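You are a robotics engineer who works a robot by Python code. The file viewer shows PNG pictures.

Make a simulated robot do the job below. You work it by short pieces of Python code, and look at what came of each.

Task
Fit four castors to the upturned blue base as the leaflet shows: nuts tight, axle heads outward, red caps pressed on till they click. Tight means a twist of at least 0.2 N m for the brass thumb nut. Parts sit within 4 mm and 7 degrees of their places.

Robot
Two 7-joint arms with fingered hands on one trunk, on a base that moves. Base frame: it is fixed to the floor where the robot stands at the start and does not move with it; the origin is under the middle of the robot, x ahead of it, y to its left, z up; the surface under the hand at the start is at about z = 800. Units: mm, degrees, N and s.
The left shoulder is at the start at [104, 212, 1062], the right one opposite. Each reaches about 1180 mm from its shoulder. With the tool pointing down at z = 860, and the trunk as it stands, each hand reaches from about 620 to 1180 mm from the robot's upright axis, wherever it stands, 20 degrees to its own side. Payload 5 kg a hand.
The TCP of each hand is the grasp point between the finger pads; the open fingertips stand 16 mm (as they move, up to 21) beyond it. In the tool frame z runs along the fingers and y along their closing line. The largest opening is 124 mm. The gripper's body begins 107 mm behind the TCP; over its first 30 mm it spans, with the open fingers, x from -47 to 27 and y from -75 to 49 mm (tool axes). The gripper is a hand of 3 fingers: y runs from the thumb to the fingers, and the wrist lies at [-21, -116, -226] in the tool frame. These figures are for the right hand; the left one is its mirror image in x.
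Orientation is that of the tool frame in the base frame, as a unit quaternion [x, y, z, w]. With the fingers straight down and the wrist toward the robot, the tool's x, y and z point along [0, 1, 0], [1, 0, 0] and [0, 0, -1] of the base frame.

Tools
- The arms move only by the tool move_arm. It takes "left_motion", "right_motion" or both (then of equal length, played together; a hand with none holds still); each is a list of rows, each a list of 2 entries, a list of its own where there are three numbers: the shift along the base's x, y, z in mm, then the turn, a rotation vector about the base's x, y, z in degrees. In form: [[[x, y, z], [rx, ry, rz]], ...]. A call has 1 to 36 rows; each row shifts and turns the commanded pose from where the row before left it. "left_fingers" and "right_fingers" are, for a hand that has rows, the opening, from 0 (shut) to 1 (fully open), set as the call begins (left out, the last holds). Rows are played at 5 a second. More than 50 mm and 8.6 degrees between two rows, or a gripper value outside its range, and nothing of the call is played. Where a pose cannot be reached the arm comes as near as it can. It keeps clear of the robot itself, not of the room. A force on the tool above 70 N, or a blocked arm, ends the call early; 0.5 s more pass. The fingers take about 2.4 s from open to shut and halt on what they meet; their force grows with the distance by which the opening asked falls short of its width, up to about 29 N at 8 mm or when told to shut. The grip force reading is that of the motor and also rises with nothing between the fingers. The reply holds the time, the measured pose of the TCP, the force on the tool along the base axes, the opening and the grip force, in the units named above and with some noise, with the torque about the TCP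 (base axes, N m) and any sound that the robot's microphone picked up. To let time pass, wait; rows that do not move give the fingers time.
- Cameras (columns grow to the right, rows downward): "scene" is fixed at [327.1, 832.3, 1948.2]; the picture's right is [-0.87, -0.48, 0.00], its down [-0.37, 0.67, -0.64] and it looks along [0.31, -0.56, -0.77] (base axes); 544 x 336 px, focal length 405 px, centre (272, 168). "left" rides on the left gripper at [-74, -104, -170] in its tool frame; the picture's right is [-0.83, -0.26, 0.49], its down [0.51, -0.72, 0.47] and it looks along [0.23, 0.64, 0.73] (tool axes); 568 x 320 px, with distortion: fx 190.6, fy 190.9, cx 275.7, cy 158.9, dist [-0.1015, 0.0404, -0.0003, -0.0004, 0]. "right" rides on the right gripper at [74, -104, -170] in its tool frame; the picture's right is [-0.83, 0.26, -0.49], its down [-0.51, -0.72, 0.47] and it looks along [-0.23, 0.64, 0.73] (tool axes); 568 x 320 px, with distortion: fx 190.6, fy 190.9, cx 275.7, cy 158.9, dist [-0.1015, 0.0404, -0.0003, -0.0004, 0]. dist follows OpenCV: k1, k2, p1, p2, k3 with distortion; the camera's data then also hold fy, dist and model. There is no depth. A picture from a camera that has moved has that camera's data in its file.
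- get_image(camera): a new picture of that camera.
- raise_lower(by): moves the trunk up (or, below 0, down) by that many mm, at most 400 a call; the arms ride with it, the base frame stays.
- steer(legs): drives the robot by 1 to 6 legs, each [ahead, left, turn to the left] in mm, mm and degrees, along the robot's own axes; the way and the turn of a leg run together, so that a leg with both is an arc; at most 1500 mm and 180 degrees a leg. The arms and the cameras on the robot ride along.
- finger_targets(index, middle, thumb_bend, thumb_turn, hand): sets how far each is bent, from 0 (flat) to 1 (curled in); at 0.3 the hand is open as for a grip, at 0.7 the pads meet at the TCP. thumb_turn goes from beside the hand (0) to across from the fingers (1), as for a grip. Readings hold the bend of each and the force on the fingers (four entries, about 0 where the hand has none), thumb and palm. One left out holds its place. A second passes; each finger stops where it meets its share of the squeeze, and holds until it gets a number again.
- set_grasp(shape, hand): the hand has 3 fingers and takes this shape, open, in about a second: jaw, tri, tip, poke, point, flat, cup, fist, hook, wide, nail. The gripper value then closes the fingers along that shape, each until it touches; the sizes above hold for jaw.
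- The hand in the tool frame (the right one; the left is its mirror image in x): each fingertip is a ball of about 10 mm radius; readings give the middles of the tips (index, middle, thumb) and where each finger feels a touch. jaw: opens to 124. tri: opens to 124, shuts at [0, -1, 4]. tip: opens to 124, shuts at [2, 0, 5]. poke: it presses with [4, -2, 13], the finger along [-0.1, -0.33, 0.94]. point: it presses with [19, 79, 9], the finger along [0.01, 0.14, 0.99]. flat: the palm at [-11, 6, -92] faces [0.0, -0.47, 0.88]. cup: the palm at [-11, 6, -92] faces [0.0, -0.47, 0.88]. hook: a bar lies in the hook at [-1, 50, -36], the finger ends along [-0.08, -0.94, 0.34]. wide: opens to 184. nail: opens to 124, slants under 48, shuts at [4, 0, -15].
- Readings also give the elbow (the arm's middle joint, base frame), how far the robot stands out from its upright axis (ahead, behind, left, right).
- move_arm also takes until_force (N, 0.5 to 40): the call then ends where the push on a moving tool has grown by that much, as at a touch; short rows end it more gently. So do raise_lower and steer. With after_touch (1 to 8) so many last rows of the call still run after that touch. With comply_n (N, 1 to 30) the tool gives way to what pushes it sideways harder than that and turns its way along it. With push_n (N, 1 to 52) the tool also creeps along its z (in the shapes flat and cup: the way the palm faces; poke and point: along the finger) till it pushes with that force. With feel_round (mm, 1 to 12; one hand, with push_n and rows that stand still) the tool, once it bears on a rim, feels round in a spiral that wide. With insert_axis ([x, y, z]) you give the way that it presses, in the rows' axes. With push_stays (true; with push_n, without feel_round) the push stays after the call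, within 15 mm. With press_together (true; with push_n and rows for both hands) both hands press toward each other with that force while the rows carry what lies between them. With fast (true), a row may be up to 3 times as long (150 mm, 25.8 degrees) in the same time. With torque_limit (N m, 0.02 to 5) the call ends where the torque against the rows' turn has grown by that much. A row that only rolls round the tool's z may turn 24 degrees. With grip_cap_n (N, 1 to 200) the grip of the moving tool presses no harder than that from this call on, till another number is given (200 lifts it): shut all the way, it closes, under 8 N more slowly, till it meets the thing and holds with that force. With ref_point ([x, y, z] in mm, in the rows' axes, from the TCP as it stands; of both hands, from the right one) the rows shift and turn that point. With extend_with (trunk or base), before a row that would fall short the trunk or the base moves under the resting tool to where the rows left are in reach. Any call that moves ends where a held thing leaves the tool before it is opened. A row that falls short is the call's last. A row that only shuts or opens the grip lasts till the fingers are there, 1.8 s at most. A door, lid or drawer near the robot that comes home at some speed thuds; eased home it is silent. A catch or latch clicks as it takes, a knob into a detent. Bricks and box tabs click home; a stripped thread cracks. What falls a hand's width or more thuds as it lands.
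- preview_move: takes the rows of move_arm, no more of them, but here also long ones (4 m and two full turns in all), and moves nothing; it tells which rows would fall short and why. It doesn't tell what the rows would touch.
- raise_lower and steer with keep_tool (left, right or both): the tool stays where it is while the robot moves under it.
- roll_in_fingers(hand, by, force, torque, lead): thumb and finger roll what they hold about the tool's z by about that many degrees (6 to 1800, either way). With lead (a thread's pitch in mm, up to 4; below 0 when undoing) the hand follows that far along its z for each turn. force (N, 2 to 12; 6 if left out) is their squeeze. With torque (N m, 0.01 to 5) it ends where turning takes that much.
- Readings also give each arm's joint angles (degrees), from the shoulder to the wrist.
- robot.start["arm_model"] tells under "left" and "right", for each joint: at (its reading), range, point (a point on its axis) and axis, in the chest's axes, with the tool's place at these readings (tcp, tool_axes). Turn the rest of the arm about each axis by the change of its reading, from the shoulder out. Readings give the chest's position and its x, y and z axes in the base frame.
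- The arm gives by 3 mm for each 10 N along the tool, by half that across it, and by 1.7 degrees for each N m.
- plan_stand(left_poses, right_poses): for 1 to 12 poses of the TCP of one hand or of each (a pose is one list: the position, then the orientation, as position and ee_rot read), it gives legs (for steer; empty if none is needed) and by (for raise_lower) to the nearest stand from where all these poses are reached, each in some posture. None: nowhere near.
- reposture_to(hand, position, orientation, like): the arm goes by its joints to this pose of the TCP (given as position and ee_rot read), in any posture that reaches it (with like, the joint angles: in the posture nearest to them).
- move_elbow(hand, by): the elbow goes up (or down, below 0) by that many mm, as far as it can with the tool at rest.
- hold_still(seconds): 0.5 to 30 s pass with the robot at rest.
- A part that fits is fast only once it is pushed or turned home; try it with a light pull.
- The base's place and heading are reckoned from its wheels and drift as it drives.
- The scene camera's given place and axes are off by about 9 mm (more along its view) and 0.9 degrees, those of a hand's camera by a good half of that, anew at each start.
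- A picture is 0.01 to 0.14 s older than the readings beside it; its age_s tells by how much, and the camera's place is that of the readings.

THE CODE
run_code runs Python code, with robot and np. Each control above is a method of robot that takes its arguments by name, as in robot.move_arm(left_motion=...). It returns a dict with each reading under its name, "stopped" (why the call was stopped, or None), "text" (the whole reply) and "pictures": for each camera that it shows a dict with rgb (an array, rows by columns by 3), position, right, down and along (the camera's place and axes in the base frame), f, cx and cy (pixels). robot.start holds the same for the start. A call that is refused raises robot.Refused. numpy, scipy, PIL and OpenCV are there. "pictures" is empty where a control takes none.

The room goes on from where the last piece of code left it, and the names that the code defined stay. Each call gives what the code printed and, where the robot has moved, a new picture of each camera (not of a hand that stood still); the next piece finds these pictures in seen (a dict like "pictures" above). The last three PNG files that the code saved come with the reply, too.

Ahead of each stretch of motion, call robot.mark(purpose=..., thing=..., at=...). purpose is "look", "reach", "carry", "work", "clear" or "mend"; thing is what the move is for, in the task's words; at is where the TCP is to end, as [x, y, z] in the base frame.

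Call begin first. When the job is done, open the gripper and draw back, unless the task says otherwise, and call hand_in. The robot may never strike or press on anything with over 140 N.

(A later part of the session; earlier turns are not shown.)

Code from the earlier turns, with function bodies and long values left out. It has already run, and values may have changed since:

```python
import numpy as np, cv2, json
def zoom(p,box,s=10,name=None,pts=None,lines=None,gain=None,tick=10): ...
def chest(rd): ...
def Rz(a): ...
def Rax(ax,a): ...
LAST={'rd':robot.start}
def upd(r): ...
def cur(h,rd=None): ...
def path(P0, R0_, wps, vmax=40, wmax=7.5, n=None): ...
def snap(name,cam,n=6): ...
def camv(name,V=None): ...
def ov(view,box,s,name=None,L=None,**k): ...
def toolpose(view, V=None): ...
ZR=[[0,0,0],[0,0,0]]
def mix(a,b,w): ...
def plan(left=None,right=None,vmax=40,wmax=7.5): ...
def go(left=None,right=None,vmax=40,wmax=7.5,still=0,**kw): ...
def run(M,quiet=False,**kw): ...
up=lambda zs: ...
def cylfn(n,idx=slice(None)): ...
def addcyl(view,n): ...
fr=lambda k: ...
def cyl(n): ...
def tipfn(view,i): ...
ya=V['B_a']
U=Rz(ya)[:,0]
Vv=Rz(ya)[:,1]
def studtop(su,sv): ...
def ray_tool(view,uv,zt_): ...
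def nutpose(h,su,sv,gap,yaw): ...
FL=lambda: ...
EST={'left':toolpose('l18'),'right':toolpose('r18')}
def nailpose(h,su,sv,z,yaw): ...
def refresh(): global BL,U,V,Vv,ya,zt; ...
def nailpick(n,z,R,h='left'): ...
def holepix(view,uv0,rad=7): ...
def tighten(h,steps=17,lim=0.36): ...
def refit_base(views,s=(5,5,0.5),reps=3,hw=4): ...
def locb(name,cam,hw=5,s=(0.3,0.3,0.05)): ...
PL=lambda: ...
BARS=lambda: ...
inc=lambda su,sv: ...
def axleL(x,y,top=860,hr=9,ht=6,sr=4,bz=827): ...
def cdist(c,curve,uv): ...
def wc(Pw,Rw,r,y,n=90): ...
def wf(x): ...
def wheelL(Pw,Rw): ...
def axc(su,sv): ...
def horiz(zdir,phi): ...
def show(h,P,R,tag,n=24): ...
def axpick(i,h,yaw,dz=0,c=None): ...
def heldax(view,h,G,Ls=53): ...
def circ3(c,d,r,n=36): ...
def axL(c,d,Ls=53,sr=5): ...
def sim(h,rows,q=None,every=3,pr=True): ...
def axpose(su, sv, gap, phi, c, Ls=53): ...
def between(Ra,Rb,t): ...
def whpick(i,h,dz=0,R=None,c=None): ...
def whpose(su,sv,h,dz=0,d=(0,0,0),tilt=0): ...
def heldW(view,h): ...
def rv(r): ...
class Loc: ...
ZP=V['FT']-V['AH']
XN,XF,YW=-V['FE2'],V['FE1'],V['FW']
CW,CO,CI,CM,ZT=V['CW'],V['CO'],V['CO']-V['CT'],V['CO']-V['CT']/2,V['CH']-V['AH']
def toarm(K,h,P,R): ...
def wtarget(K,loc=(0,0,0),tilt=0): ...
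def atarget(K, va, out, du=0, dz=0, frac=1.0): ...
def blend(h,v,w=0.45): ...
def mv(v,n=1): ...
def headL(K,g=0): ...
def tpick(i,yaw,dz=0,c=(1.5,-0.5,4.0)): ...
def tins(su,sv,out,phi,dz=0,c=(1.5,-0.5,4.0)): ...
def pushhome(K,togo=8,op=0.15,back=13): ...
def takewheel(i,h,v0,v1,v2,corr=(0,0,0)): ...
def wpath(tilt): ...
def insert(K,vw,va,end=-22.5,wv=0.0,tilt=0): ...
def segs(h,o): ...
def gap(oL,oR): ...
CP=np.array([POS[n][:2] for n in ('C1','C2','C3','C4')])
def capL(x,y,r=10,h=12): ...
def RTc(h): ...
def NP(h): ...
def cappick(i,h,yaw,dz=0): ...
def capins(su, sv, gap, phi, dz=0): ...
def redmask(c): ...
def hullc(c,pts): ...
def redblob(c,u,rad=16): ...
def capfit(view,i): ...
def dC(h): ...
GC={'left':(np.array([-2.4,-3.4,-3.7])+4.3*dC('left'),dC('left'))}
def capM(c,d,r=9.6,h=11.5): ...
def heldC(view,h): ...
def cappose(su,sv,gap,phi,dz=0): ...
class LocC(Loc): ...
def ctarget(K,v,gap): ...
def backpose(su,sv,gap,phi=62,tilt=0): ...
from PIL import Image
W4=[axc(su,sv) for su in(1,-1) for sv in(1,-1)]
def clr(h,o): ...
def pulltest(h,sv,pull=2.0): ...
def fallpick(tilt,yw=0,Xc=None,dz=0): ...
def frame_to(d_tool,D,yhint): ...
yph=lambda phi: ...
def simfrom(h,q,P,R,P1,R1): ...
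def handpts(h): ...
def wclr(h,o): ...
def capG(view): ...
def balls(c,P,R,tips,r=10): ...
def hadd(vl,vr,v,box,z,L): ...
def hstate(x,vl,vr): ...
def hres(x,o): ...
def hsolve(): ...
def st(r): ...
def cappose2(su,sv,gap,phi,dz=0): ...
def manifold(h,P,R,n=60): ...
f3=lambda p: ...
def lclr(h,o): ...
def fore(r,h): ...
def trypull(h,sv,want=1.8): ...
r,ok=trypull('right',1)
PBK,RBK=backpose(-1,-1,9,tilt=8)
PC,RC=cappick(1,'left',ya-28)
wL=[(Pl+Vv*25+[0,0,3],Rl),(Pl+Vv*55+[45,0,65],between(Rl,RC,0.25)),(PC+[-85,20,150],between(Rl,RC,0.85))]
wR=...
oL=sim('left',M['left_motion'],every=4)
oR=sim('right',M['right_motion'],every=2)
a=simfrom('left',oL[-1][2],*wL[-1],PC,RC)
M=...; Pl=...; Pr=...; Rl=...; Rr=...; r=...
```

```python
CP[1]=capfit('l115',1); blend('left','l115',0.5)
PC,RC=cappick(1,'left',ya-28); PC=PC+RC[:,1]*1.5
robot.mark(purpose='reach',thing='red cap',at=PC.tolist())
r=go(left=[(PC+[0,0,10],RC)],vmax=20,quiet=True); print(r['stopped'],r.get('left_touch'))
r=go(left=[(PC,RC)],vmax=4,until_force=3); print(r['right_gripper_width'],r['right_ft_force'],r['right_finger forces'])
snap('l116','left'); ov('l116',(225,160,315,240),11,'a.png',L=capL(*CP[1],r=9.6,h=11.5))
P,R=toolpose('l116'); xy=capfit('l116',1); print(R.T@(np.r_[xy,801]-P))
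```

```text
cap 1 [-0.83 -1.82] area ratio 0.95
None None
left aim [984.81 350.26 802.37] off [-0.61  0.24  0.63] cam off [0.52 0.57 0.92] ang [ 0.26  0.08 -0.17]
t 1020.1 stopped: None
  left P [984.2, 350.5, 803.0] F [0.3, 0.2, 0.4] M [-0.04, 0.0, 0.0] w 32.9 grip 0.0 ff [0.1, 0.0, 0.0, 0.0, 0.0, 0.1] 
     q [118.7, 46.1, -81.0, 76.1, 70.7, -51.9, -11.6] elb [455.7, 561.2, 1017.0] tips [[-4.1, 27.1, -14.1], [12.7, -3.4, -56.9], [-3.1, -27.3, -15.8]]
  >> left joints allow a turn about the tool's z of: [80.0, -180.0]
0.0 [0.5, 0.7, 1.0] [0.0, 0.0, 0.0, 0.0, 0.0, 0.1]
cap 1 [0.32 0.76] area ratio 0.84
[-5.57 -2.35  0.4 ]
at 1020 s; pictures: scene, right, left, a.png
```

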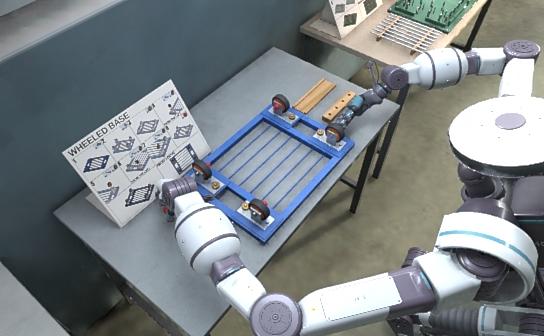

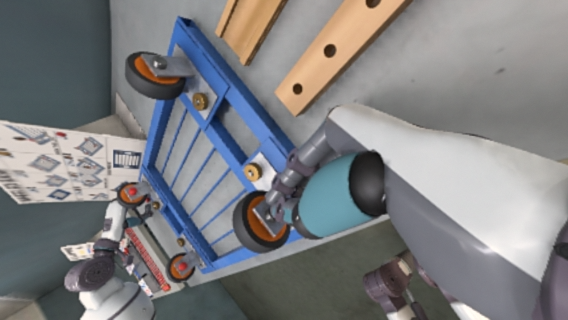

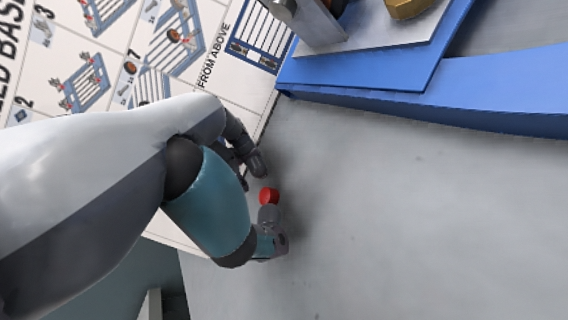

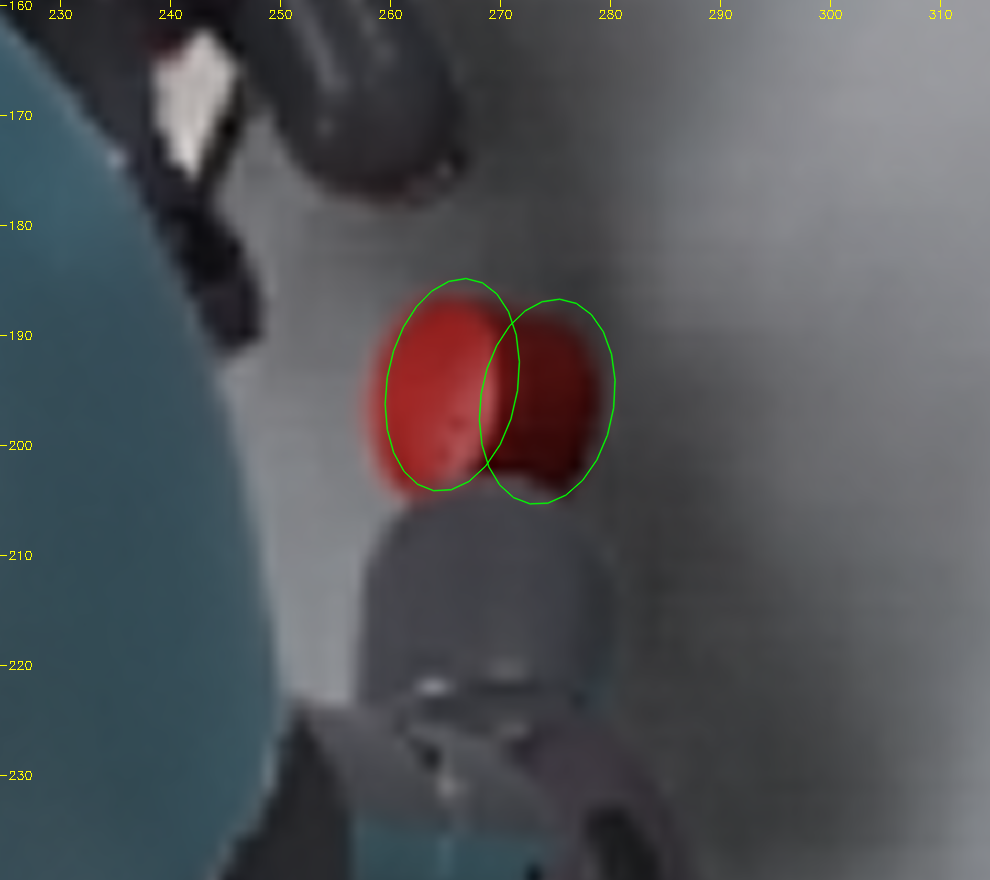

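```python
r=run({'left_motion':[ZR]*6},left_fingers=0,grip_cap_n=10); print(r.get('left_touch'))
cp,cR=chest(r); GC['left']=(np.array([-5.0,-3.0,0.5]),dC('left'))
P0,R0l=EST['left']; PG,RG=cappose2(-1,-1,22,45)
wps=[(P0+[0,0,25],R0l),(P0+[-25,0,115],between(R0l,RG,0.08)),(np.array([860,270,1005.]),between(R0l,RG,0.35)),(np.array([725,80,990.]),between(R0l,RG,0.75)),(PG+Vv*70+[8,0,45],RG)]
rows=path(P0,R0l,wps,vmax=45,wmax=7.5); o=sim('left',rows,every=3); print(wclr('left',o),clr('left',o),lclr('left',o),sep='\n')
a=simfrom('left',o[-1][2],*wps[-1],*cappose2(-1,-1,0,45)); print(np.round(a[0]),round(a[3]),a[2][3],a[2][5]); t=np.linspace(0,1,30)[:,None]; A_=a[2][3]+t*(a[2][5]-a[2][3]); print([round(np.linalg.norm(A_-w,axis=1).min()-38) for w in W4])
```

```text
left aim [984.94 350.41 802.6 ] off [-0.94  0.09  0.8 ] cam off [0.29 0.42 0.98] ang [ 0.19  0.06 -0.13]
t 1022.6 stopped: None
  left P [984.0, 350.5, 803.4] F [0.7, 0.2, -0.1] M [-0.01, -0.01, 0.0] w 9.9 grip 10.0 ff [8.2, 0.0, 0.0, 0.0, 8.5, 0.0] 
     q [118.7, 46.1, -81.0, 76.1, 70.8, -51.9, -11.6] elb [455.7, 561.2, 1017.0] tips [[-6.6, 13.2, -13.4], [13.4, -3.7, -69.8], [-2.6, -19.9, -16.3]]
  >> left joints allow a turn about the tool's z of: [80.0, -180.0]
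[[-0.8, 5.9, -6.4], None, [-0.3, -13.0, -7.1]]
0 [985. 351. 824.] q [120.  46. -81.  76.  71. -53. -12.] e 0.3 elb [ 457.  562. 1026.] wr [ 859.  377. 1044.] tip [997. 366. 770.]
3 [950. 348. 935.] q [127.  47. -77.  76.  81. -67.  -6.] e 0.0 elb [ 455.  566. 1073.] wr [ 852.  392. 1166.] tip [952. 357. 878.]
6 [ 874.  284. 1002.] q [131.  47. -74.  81.  91. -79.  15.] e 0.0 elb [ 452.  569. 1097.] wr [ 819.  365. 1237.] tip [863. 280. 946.]
9 [ 806.  204. 1002.] q [128.  48. -72.  89.  99. -80.  38.] e 0.0 elb [ 446.  576. 1083.] wr [ 785.  328. 1223.] tip [784. 184. 952.]
12 [741. 105. 993.] q [124.  49. -72. 100. 105. -73.  63.] e 0.0 elb [ 444.  578. 1059.] wr [ 741.  274. 1184.] tip [714.  71. 955.]
15 [680.   5. 963.] q [119.  48. -73. 111. 104. -60.  87.] e 0.0 elb [ 448.  572. 1024.] wr [ 684.  209. 1116.] tip [654. -41. 939.]
18 [639. -72. 919.] q [113.  45. -77. 117.  96. -47. 105.] e 0.9 elb [458. 554. 987.] wr [ 637.  152. 1041.] tip [ 616. -123.  905.]
[71, 89, 106, 115, 111, 107, 106, 104, 106, 112, 112, 117, 130, 136, 123, 115, 123, 120, 104]
[53, 68, 85, 88, 87, 86, 88, 89, 93, 99, 93, 97, 109, 123, 120, 116, 98, 64, 46]
[43, 66, 100, 128, 155, 181, 203, 215, 226, 235, 244, 252, 259, 266, 271, 272, 271, 269, 268]
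[112.  35. -82. 117.  82. -43. 118.] 27 [501.35 488.59 963.35] [612.68  61.07 996.11]
[325, 358, 120, 233]
at 1023 s; pictures: scene, left
```

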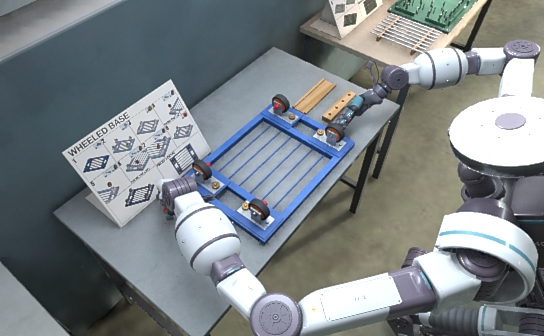

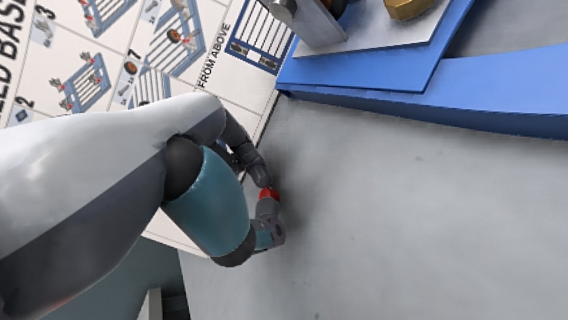

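```python
robot.mark(purpose='carry',thing='red cap',at=PG.tolist())
r=run({'left_motion':rows},left_fingers=0,grip_cap_n=13,quiet=True); print(r['left_elbow'],r['left_gripper_width'],r['stopped'],fore(r,'left'))
if not r['stopped'] and min(fore(r,'left'))>85:
    r=go(left=[(PG+Vv*22+[0,0,7],RG),(PG,RG)],vmax=25)
    print(r.get('left_touch'),fore(r,'left'))
snap('l117','left'); snap('r83','right')
K=LocC(-1,-1); K.ov('l117',(240,165,320,235),14,'a.png',L=K.L('l117')); zoom(camv('l117'),(250,175,310,232),18,'b.png',gain=True); K.ov('r83',(230,160,340,250),10,'c.png',L=K.lines()+headL(K))
```

```text
[457.4, 554.8, 993.6] 8.2 None [304, 430, 138, 335]
left aim [ 618.63 -140.4   873.87] off [ 0.77 -1.1   1.43] cam off [ 0.51 -0.13  1.01] ang [0.09 0.23 0.11]
t 1028.5 stopped: None
  left P [619.4, -141.5, 875.3] F [0.2, -0.6, 0.3] M [0.01, 0.02, 0.02] w 8.2 grip 13.1 ff [10.6, 0.1, 0.1, 0.0, 10.7, 0.1] 
     q [113.5, 37.7, -82.1, 117.2, 85.4, -42.9, 115.4] elb [491.3, 504.6, 972.8] tips [[-5.3, 12.9, -12.8], [13.1, -2.4, -71.1], [-3.0, -19.5, -15.6]]
  >> left joints allow a turn about the tool's z of: [360.0, -120.0]
[[-1.3, 5.8, -6.0], None, [0.0, -12.3, -5.2]] [318, 372, 120, 252]
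at 1029 s; pictures: scene, left, a.png, b.png, c.png
```

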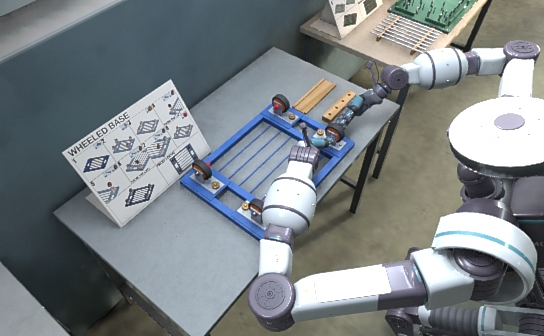

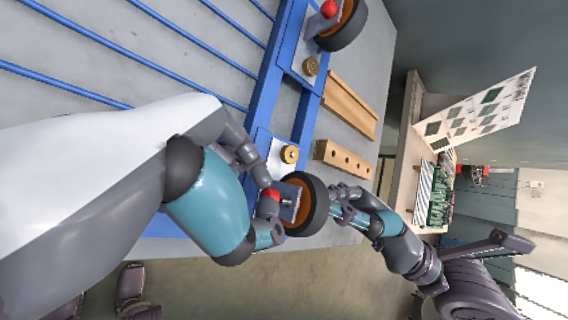

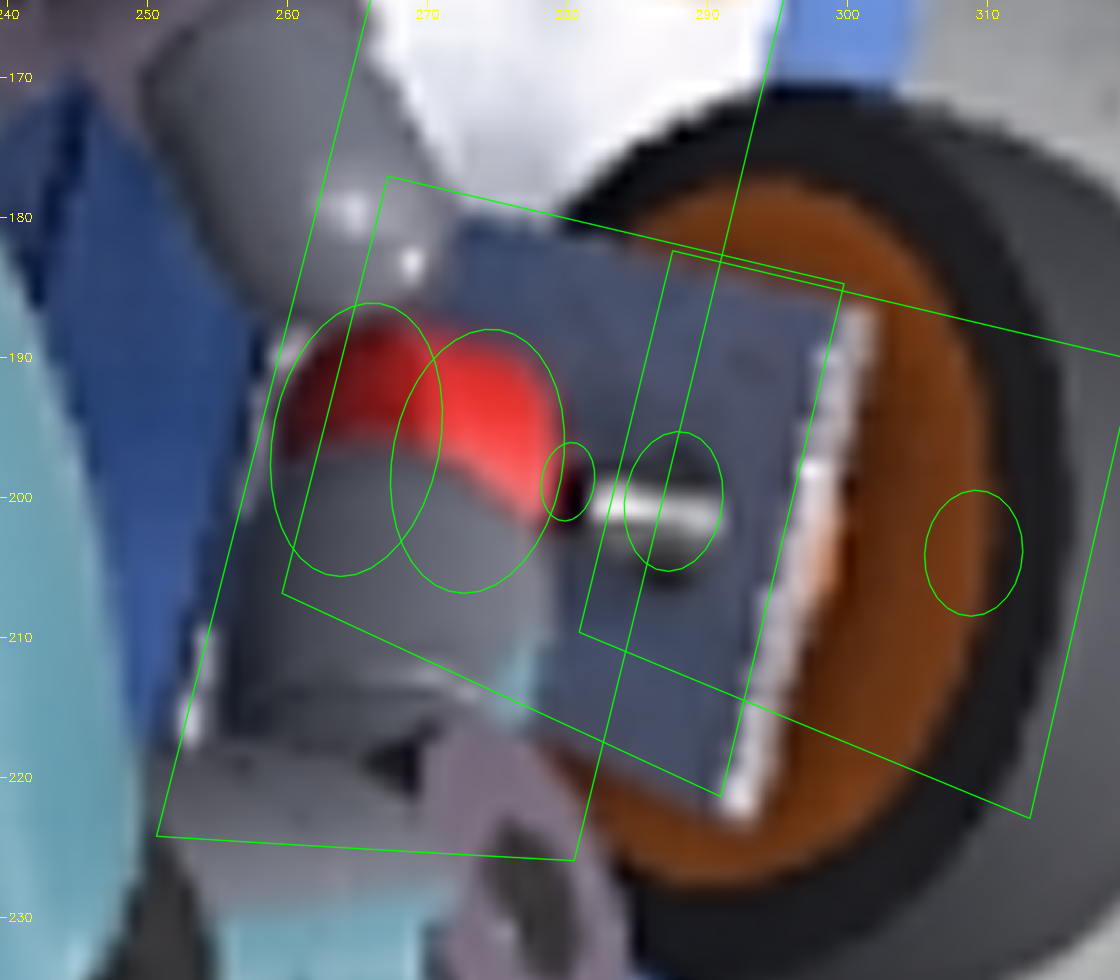

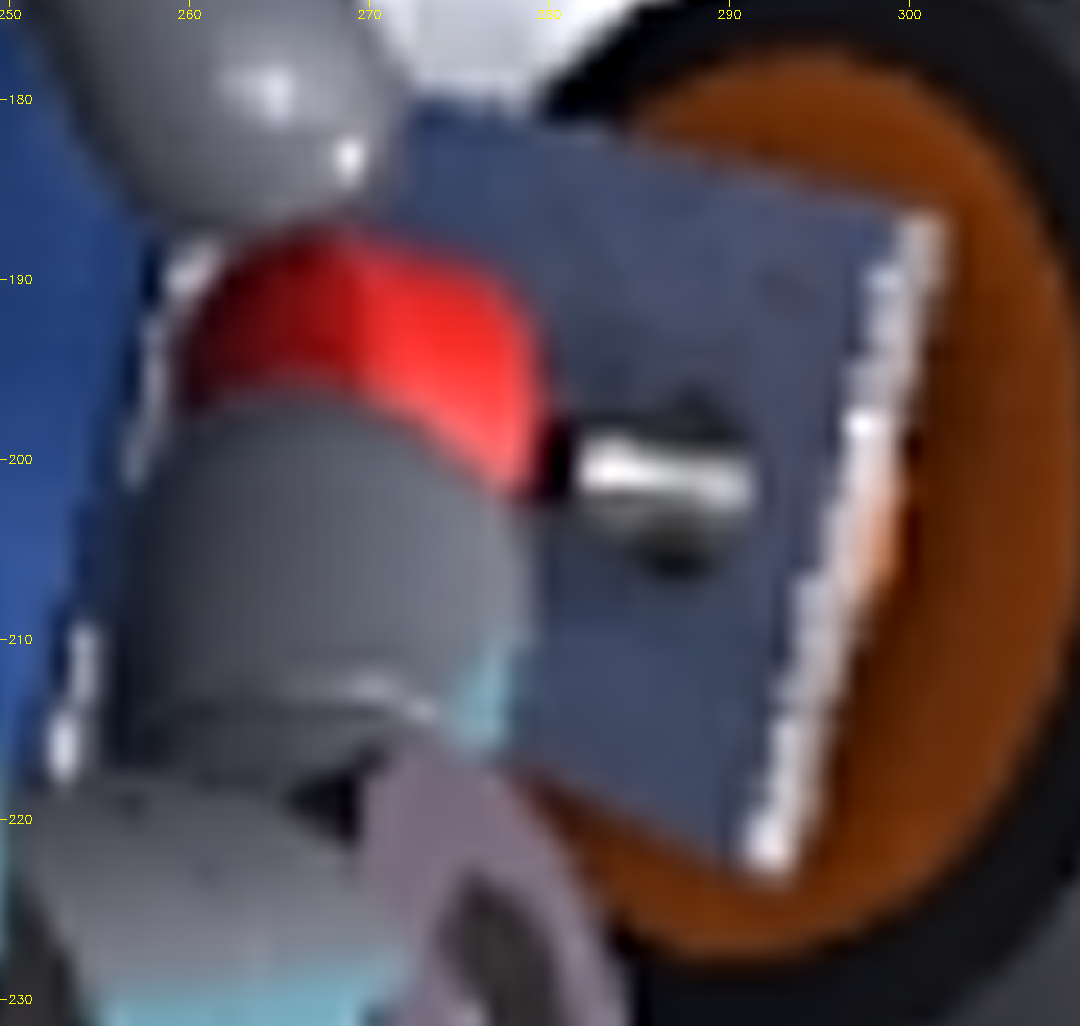

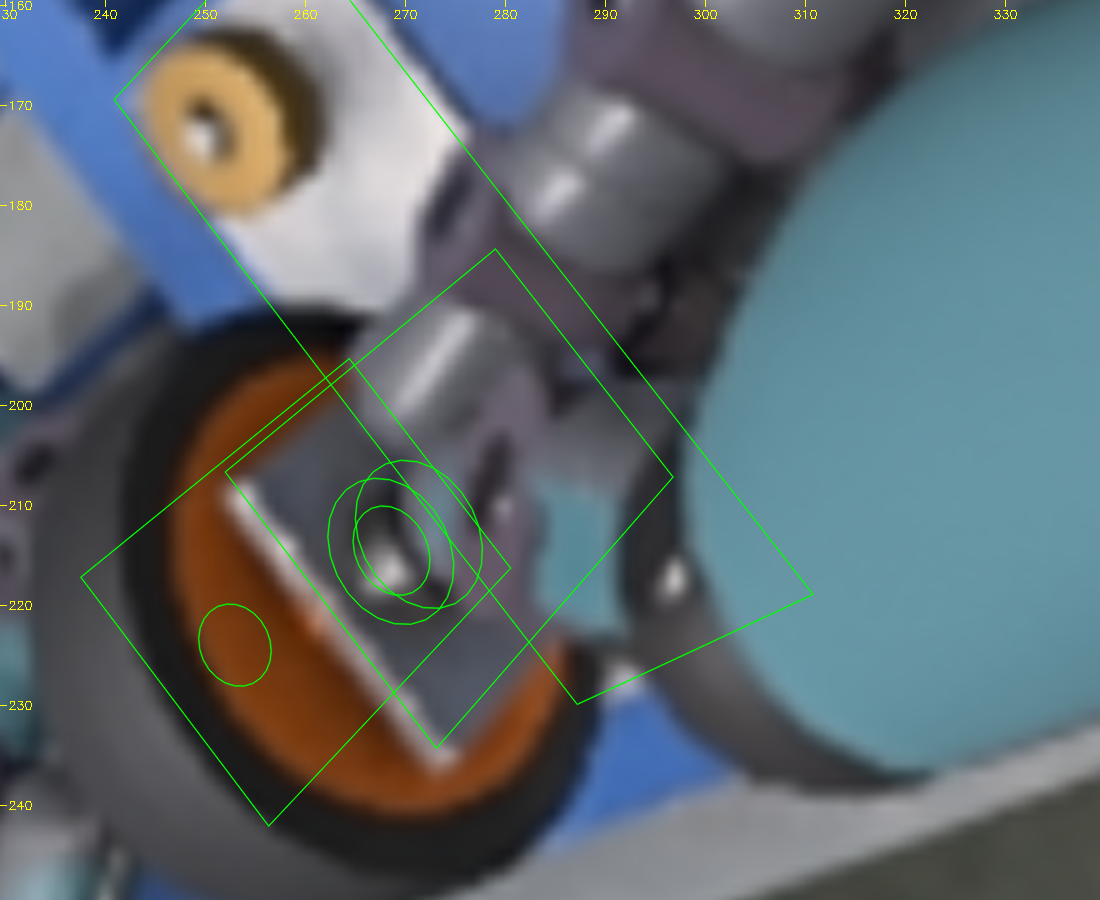

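```python
K=LocC(-1,-1); K.par['cr']=(np.zeros(3),np.array([3.5,3.5,3.5]))
K.add('l117',(250,175),18,[('p',[-CW,-CO,ZT],(903,208)),('p',[CW,-CO,ZT],(740,868)),('p',[-CW,-CI,ZT],(952,218),0.5),('p',[CW,-CI,ZT],(790,886),0.5),
 ('l',[[-CW,-CO,ZP],[-CW,-CO,ZT]],[(450,105),(650,148),(820,188)]),('l',[[CW,-CO,ZP],[CW,-CO,ZT]],[(560,785),(690,848)]),('p',[0,-CO,0],(685,482),0.5),('l',[[XN,-YW,ZP],[XF,-YW,ZP]],[(165,265),(48,745)],0.6),
 ('cap',11.5,[(178,380),(215,280),(290,230),(374,340)],0.45),('cap',0,[(490,270),(537,345),(543,440)])])
K.solve(); K.rep('l117'); print(K.gc())
K.ov('l117',(250,175,310,232),16,'a.png',L=K.L('l117'))
dv=ctarget(K,'l117',3)[0]-toolpose('l117')[0]; print(dv@Rz(ya), toolpose('l117')[0]-EST['left'][0])
```

```text
cost 5.4 n 24 {'at': [0.0, -29.8, -0.6], 'leftt': [1.07, -1.05, -1.0], 'leftr': [-0.13, -0.02, 0.09]}
rim minus tip u,v,z; slopes [ 1.29  9.9   0.74 -2.72 -1.62] sd [0.56 1.38 1.06 2.44 1.98] tip [  0.  -29.8  -0.6]
(array([-4.82, -3.6 ,  0.82]), array([-0.39,  0.01,  0.92]))
[-1.18 -6.98 -0.83] [ 0.38 -0.1   0.76]
at 1029 s; pictures: a.png
```

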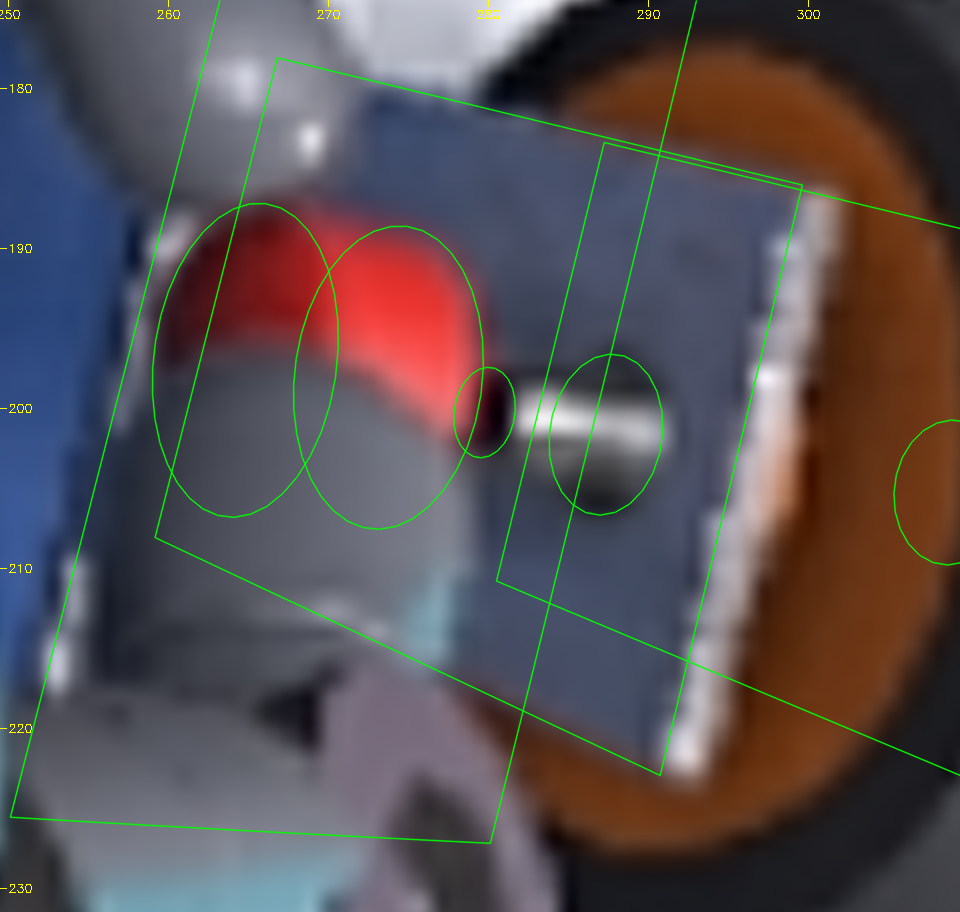

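```python
robot.mark(purpose='work',thing='red cap',at=(EST['left'][0]-Vv*19).tolist())
PA=EST['left'][0].copy()
r=run({'right_motion':mv(Vv*7.5,3),'left_motion':mv(-Vv*6.5-U*1.0+np.array([0,0,-0.5]),3)},until_force=3,quiet=True); print(r['stopped'],r['left_ft_force'],r['right_ft_force'],r['right_finger_force'])
r=run({'right_motion':[ZR]*6},push_n=9,push_stays=True); print(r.get('right_touch'))
if r['right_ft_force'][1]<-6:
    r=run({'left_motion':[ZR]*6},left_fingers=0,grip_cap_n=20,push_n=9,feel_round=3,insert_axis=(-Vv).tolist())
    print(r.get('left_touch'),(EST['left'][0]-PA)@Rz(ya))
snap('l118','left'); K.view('l118'); K.ov('l118',(245,170,310,230),16,'a.png',L=K.L('l118')); print(K.cstate('l118'))
```

```text
None [-0.4, 0.7, 0.0] [0.0, -0.4, -0.7] 29.6
right aim [ 607.76 -227.75  883.52] off [ 0.84  1.75 -0.62] cam off [ 0.55  2.51 -2.36] ang [-0.02 -0.08 -0.18]
t 1030.9 stopped: None
  right P [608.6, -226.0, 882.9] F [-1.8, -9.2, 2.6] M [0.08, 0.02, 0.06] w 0.0 grip 28.9 ff [0.0, 0.0, 0.1, 0.0, 0.0, 0.0] 
     q [116.0, 91.1, -87.1, 128.9, 110.3, -37.3, 109.3] elb [131.1, -662.6, 1058.9] tips [[9.9, 4.8, 5.2], [-15.4, 1.6, 2.2], [-1.2, -5.2, 2.6]]
  >> right joints allow a turn about the tool's z of: [110.0, -40.0]
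None
left aim [ 616.64 -146.76  873.6 ] off [ -1.14 -12.84   1.7 ] cam off [ -0.87 -11.54   0.05] ang [0.23 0.08 0.74]
t 1033.5 stopped: stopped in row 6 (left hand): it sank and bears again, or is held from two sides; the commanded pose is now the measured one
  left P [615.5, -159.6, 875.3] F [0.9, 3.4, -0.1] M [0.01, 0.0, 0.02] w 7.4 grip 19.7 ff [18.5, 0.1, 0.0, 0.0, 19.1, 0.0] 
     q [113.3, 35.7, -82.2, 117.3, 81.9, -43.2, 119.5] elb [500.1, 491.5, 969.0] tips [[-8.1, 12.0, -13.2], [13.1, -2.4, -71.1], [-3.0, -19.5, -15.6]]
  >> left joints allow a turn about the tool's z of: [360.0, -120.0]
  >> the left tool went since the first touch: [0.4, -0.8, 0.4]
  >> heard: snap
  >> stopped in row 6 (left hand): it sank and bears again, or is held from two sides; the commanded pose is now the measured one
[[-4.1, 6.1, -5.8], None, [-1.5, -12.6, -6.2]] [  0.2  -18.78   0.35]
[ 0.96 -8.08 -0.55 -3.39 -1.38]
at 1034 s; pictures: scene, right, left, a.png
```

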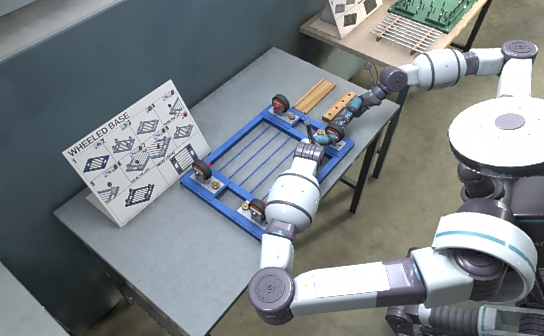

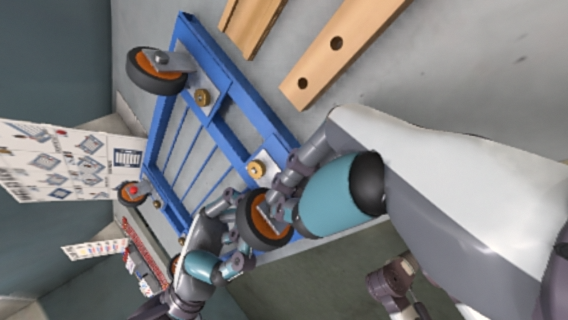

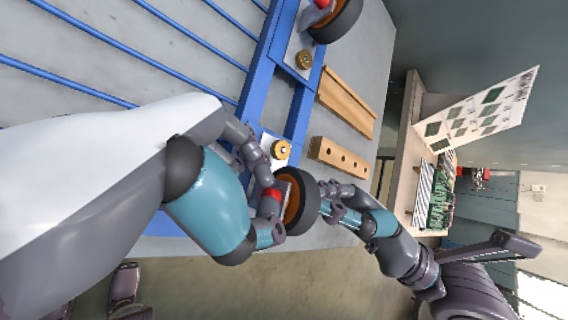

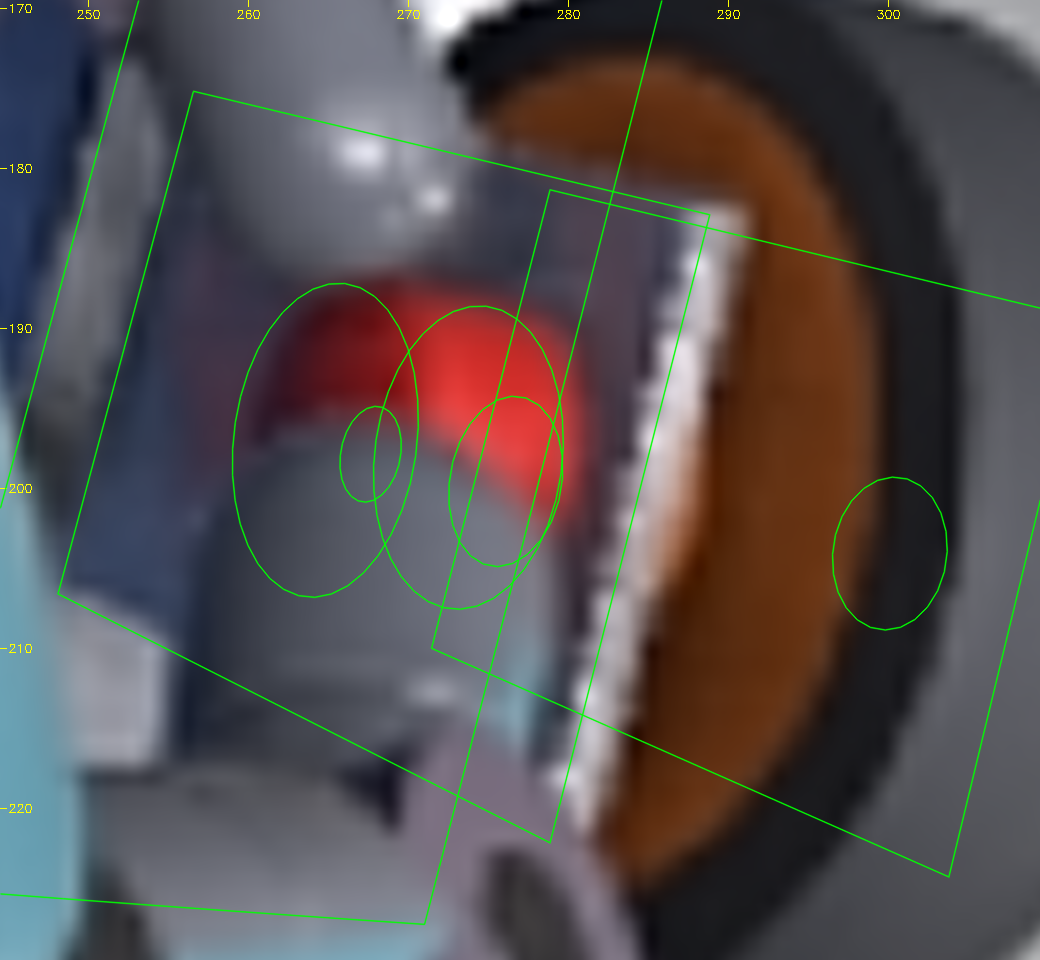

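```python
robot.mark(purpose='work',thing='red cap',at=(EST['left'][0]+Vv*3).tolist())
def trypull(h,sv,want=1.7):
    o=-sv*Vv; k=h+'_motion'; tot=0
    for d in (1.5,0.7,0.7,0.7,0.7,0.7,0.7):
        r=run({k:mv(o*d,1)+[ZR]*3},quiet=True); tot+=d; F=np.array(r[h+'_mean force']); heard=[l for l in r['text'].split('\n') if 'heard' in l]
        print('drew',round(tot,1),'pull',round(-F@o,1),F,heard)
        if heard: return r,False
        if -F@o>want: break
    ok=-F@o>want
    if ok:
        Fl=F-o*(F@o); r=run({k:mv(np.clip(Fl*0.15,-1,1)-o*min(1.5,0.45*abs(F@o)),1)+[ZR]*3},quiet=True); print('eased',r[h+'_mean force'],[l for l in r['text'].split('\n') if 'heard' in l])
    return r,ok
r,ok=trypull('left',-1); print(ok)
if ok and np.linalg.norm(r['left_mean force'])<4:
    robot.mark(purpose='clear',thing='red cap',at=(EST['left'][0]+Vv*60).tolist())
    r=run({'left_motion':[ZR]*5},left_fingers=0.3); print(r.get('left_touch'))
snap('l119','left'); zoom(camv('l119'),(240,160,320,240),12,'a.png',gain=True)
```

```text
drew 1.5 pull -2.1 [-0.15  2.21 -0.28] []
drew 2.2 pull 0.7 [-0.86 -0.54 -0.55] []
drew 2.9 pull 0.3 [-1.91  0.03 -1.15] []
drew 3.6 pull 1.9 [-3.03 -1.42 -0.71] []
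eased [-2.63, 0.5, -0.69] []
True
left aim [ 614.92 -157.61  873.95] off [ 0.68 -0.19 -0.95] cam off [ 0.26 -0.08  0.09] ang [0.05 0.04 0.06]
t 1042.2 stopped: None
  left P [615.6, -157.8, 873.0] F [-0.6, 0.2, 0.4] M [-0.04, 0.02, 0.01] w 37.5 grip 0.1 ff [0.0, 0.1, 0.0, 0.0, 0.1, 0.0] 
     q [113.2, 35.9, -82.1, 117.4, 82.0, -43.3, 119.2] elb [500.7, 493.4, 967.9] tips [[-4.0, 29.5, -14.1], [13.5, -4.2, -57.1], [-2.1, -30.3, -15.9]]
  >> left joints allow a turn about the tool's z of: [360.0, -120.0]
None
at 1043 s; pictures: scene, left, a.png
```

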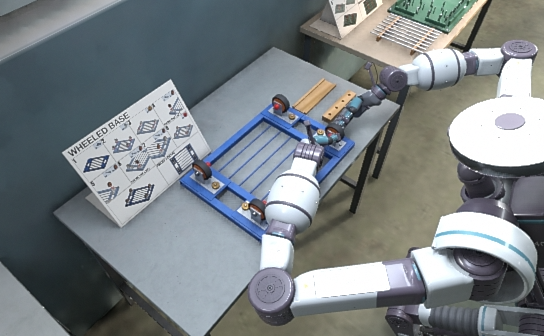

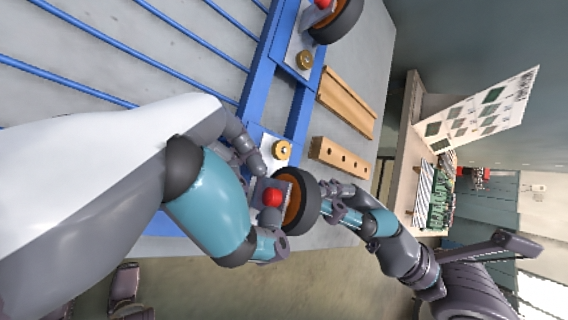

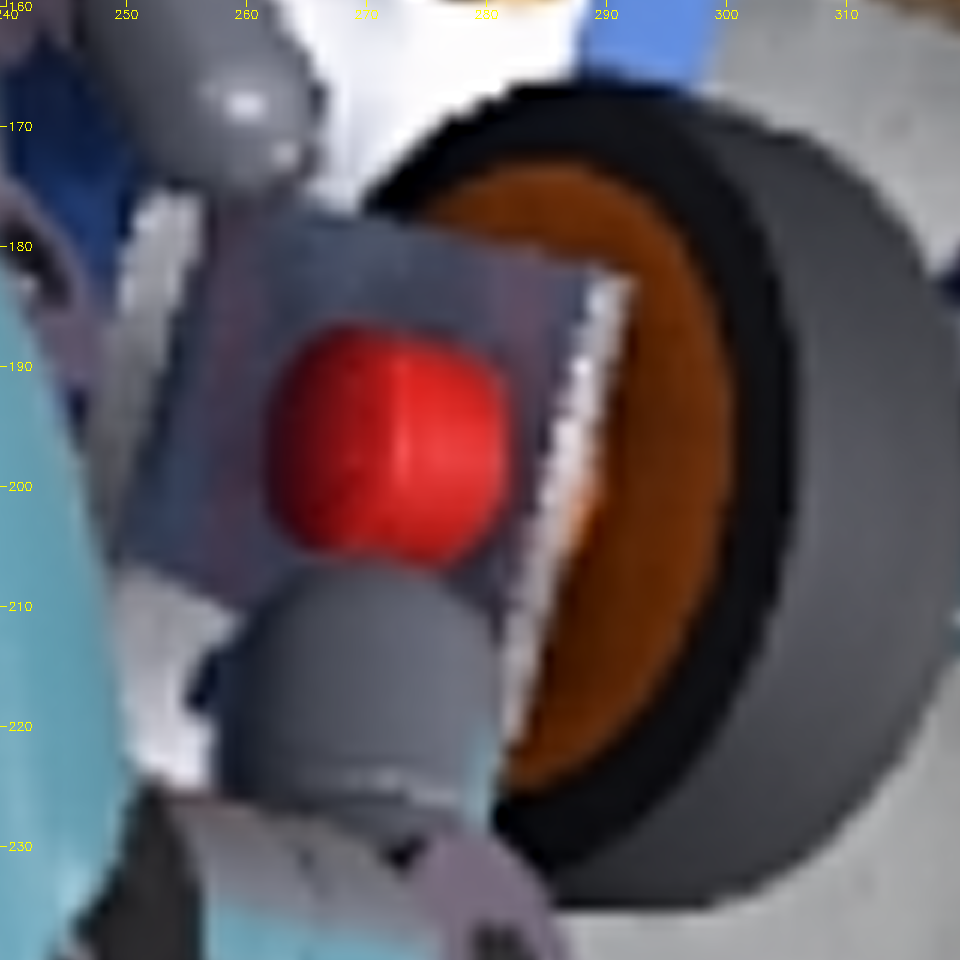

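```python
cp,cR=chest(LAST['rd']); Pl,Rl=EST['left']; Pr,Rr=EST['right']
RL2=Rax(U,25)@Rl; RR2=Rax(U,-20)@Rr
print(RL2[:,2],RR2[:,2])
wL=[(Pl+Vv*30,Rl),(Pl+Vv*75+[0,0,75],between(Rl,RL2,0.4))]
wR=[(Pr-Vv*25,Rr),(Pr-Vv*55+[0,0,75],between(Rr,RR2,0.4))]
wL2=[(np.array([650,30,1060.]),RL2)]; wR2=[(np.array([600,-340,1050.]),RR2)]
M=plan(left=wL+wL2,right=wR+wR2,vmax=30,wmax=6)
oL=sim('left',M['left_motion'],every=3); oR=sim('right',M['right_motion'],every=3); print(wclr('left',oL),wclr('right',oR),clr('left',oL),sep='\n')
robot.mark(purpose='clear',thing='red cap',at=wL2[0][0].tolist())
r=run(plan(left=wL,right=wR,vmax=30,wmax=6),quiet=True); print(r['stopped'],[l for l in r['text'].split('\n') if 'heard' in l])
r=go(left=wL2,right=wR2,vmax=18,wmax=4,still=3,left_fingers=1,right_fingers=1)
for nm,cam in [('s40','scene'),('l120','left'),('r84','right')]:
    c=snap(nm,cam)
    im=Image.fromarray(np.clip(c['rgb'],0,255).astype(np.uint8)); im=im.resize((im.width*3,im.height*3),Image.BICUBIC); im.save(nm+'.png')
```

```text
[-0.36 -0.7  -0.62] [ 0.16  0.87 -0.47]
0 [ 618. -143.  874.] q [113.  38. -82. 118.  84. -43. 117.] e 0.3 elb [493. 505. 968.] wr [613.  79. 997.] tip [ 595. -195.  860.]
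3 [626. -98. 920.] q [120.  41. -80. 119.  90. -52. 115.] e 0.0 elb [ 485.  528. 1016.] wr [ 618.  109. 1068.] tip [ 603. -147.  899.]
6 [634. -52. 987.] q [128.  43. -78. 117.  98. -63. 113.] e 0.0 elb [ 477.  541. 1074.] wr [ 623.  132. 1162.] tip [612. -98. 959.]
9 [ 645.    5. 1041.] q [135.  45. -76. 114. 103. -74. 108.] e 0.0 elb [ 460.  557. 1116.] wr [ 629.  166. 1238.] tip [ 624.  -37. 1008.]
11 [ 650.   30. 1060.] q [137.  46. -76. 113. 105. -78. 106.] e 0.2 elb [ 452.  563. 1129.] wr [ 632.  181. 1264.] tip [ 629.  -10. 1024.]
0 [ 606. -237.  882.] q [116.  92. -87. 128. 112. -38. 107.] e 0.3 elb [ 122. -663. 1059.] wr [ 495. -431. 1004.] tip [ 617. -181.  874.]
3 [ 600. -268.  915.] q [119.  95. -83. 128. 113. -47. 108.] e 0.0 elb [ 102. -663. 1066.] wr [ 491. -451. 1053.] tip [ 610. -212.  903.]
6 [ 599. -291.  979.] q [124.  94. -76. 126. 112. -61. 113.] e 0.9 elb [ 104. -663. 1070.] wr [ 492. -459. 1138.] tip [ 609. -237.  961.]
9 [ 599. -325. 1031.] q [128.  92. -70. 122. 112. -74. 114.] e 0.8 elb [ 120. -663. 1073.] wr [ 496. -473. 1211.] tip [ 609. -274. 1006.]
11 [ 600. -340. 1050.] q [130.  91. -69. 120. 111. -79. 114.] e 0.1 elb [ 129. -662. 1075.] wr [ 499. -480. 1237.] tip [ 609. -290. 1023.]
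[30, 49, 64, 77, 94, 115, 139, 159, 163, 169, 174, 177]
[44, 59, 68, 78, 90, 102, 117, 135, 154, 174, 190, 198]
[-34, -15, 0, 20, 45, 70, 96, 122, 149, 176, 192, 194]
None []
left aim [ 650.   30. 1060.] off [1.2 1.7 0.4] cam off [1.33 2.71 0.87] ang [-0.31  0.12 -0.11]
right aim [ 600. -340. 1050.] off [-0.3  5.   0.9] cam off [-0.07  5.11  0.34] ang [-0.   -0.02  0.14]
t 1047.9 stopped: None
  left P [651.2, 31.7, 1060.4] F [-0.3, 0.2, 0.2] M [0.04, 0.02, 0.0] w 111.9 grip 0.0 ff [0.1, 0.0, 0.0, 0.0, 0.0, 0.0] 
     q [136.4, 46.4, -75.6, 112.7, 105.1, -78.0, 105.7] elb [449.9, 566.0, 1129.5] tips [[-1.0, 64.8, 5.4], [13.5, -4.2, -57.1], [0.0, -72.4, 2.5]]
  right P [599.7, -335.0, 1050.9] F [-0.8, 0.5, -0.5] M [0.01, 0.0, -0.03] w 116.9 grip 0.0 ff [0.0, 0.1, 0.0, 0.0, 0.0, 0.1] 
     q [126.3, 91.1, -65.6, 120.4, 111.0, -78.5, 113.8] elb [129.7, -661.2, 1077.4] tips [[9.2, 71.0, 3.9], [-15.8, 72.2, 4.5], [-0.5, -71.5, 2.6]]
  >> left joints allow a turn about the tool's z of: [250.0, -100.0]
  >> right joints allow a turn about the tool's z of: [70.0, -100.0]
at 1051 s; pictures: scene, right, left, s40.png, l120.png, r84.png
```

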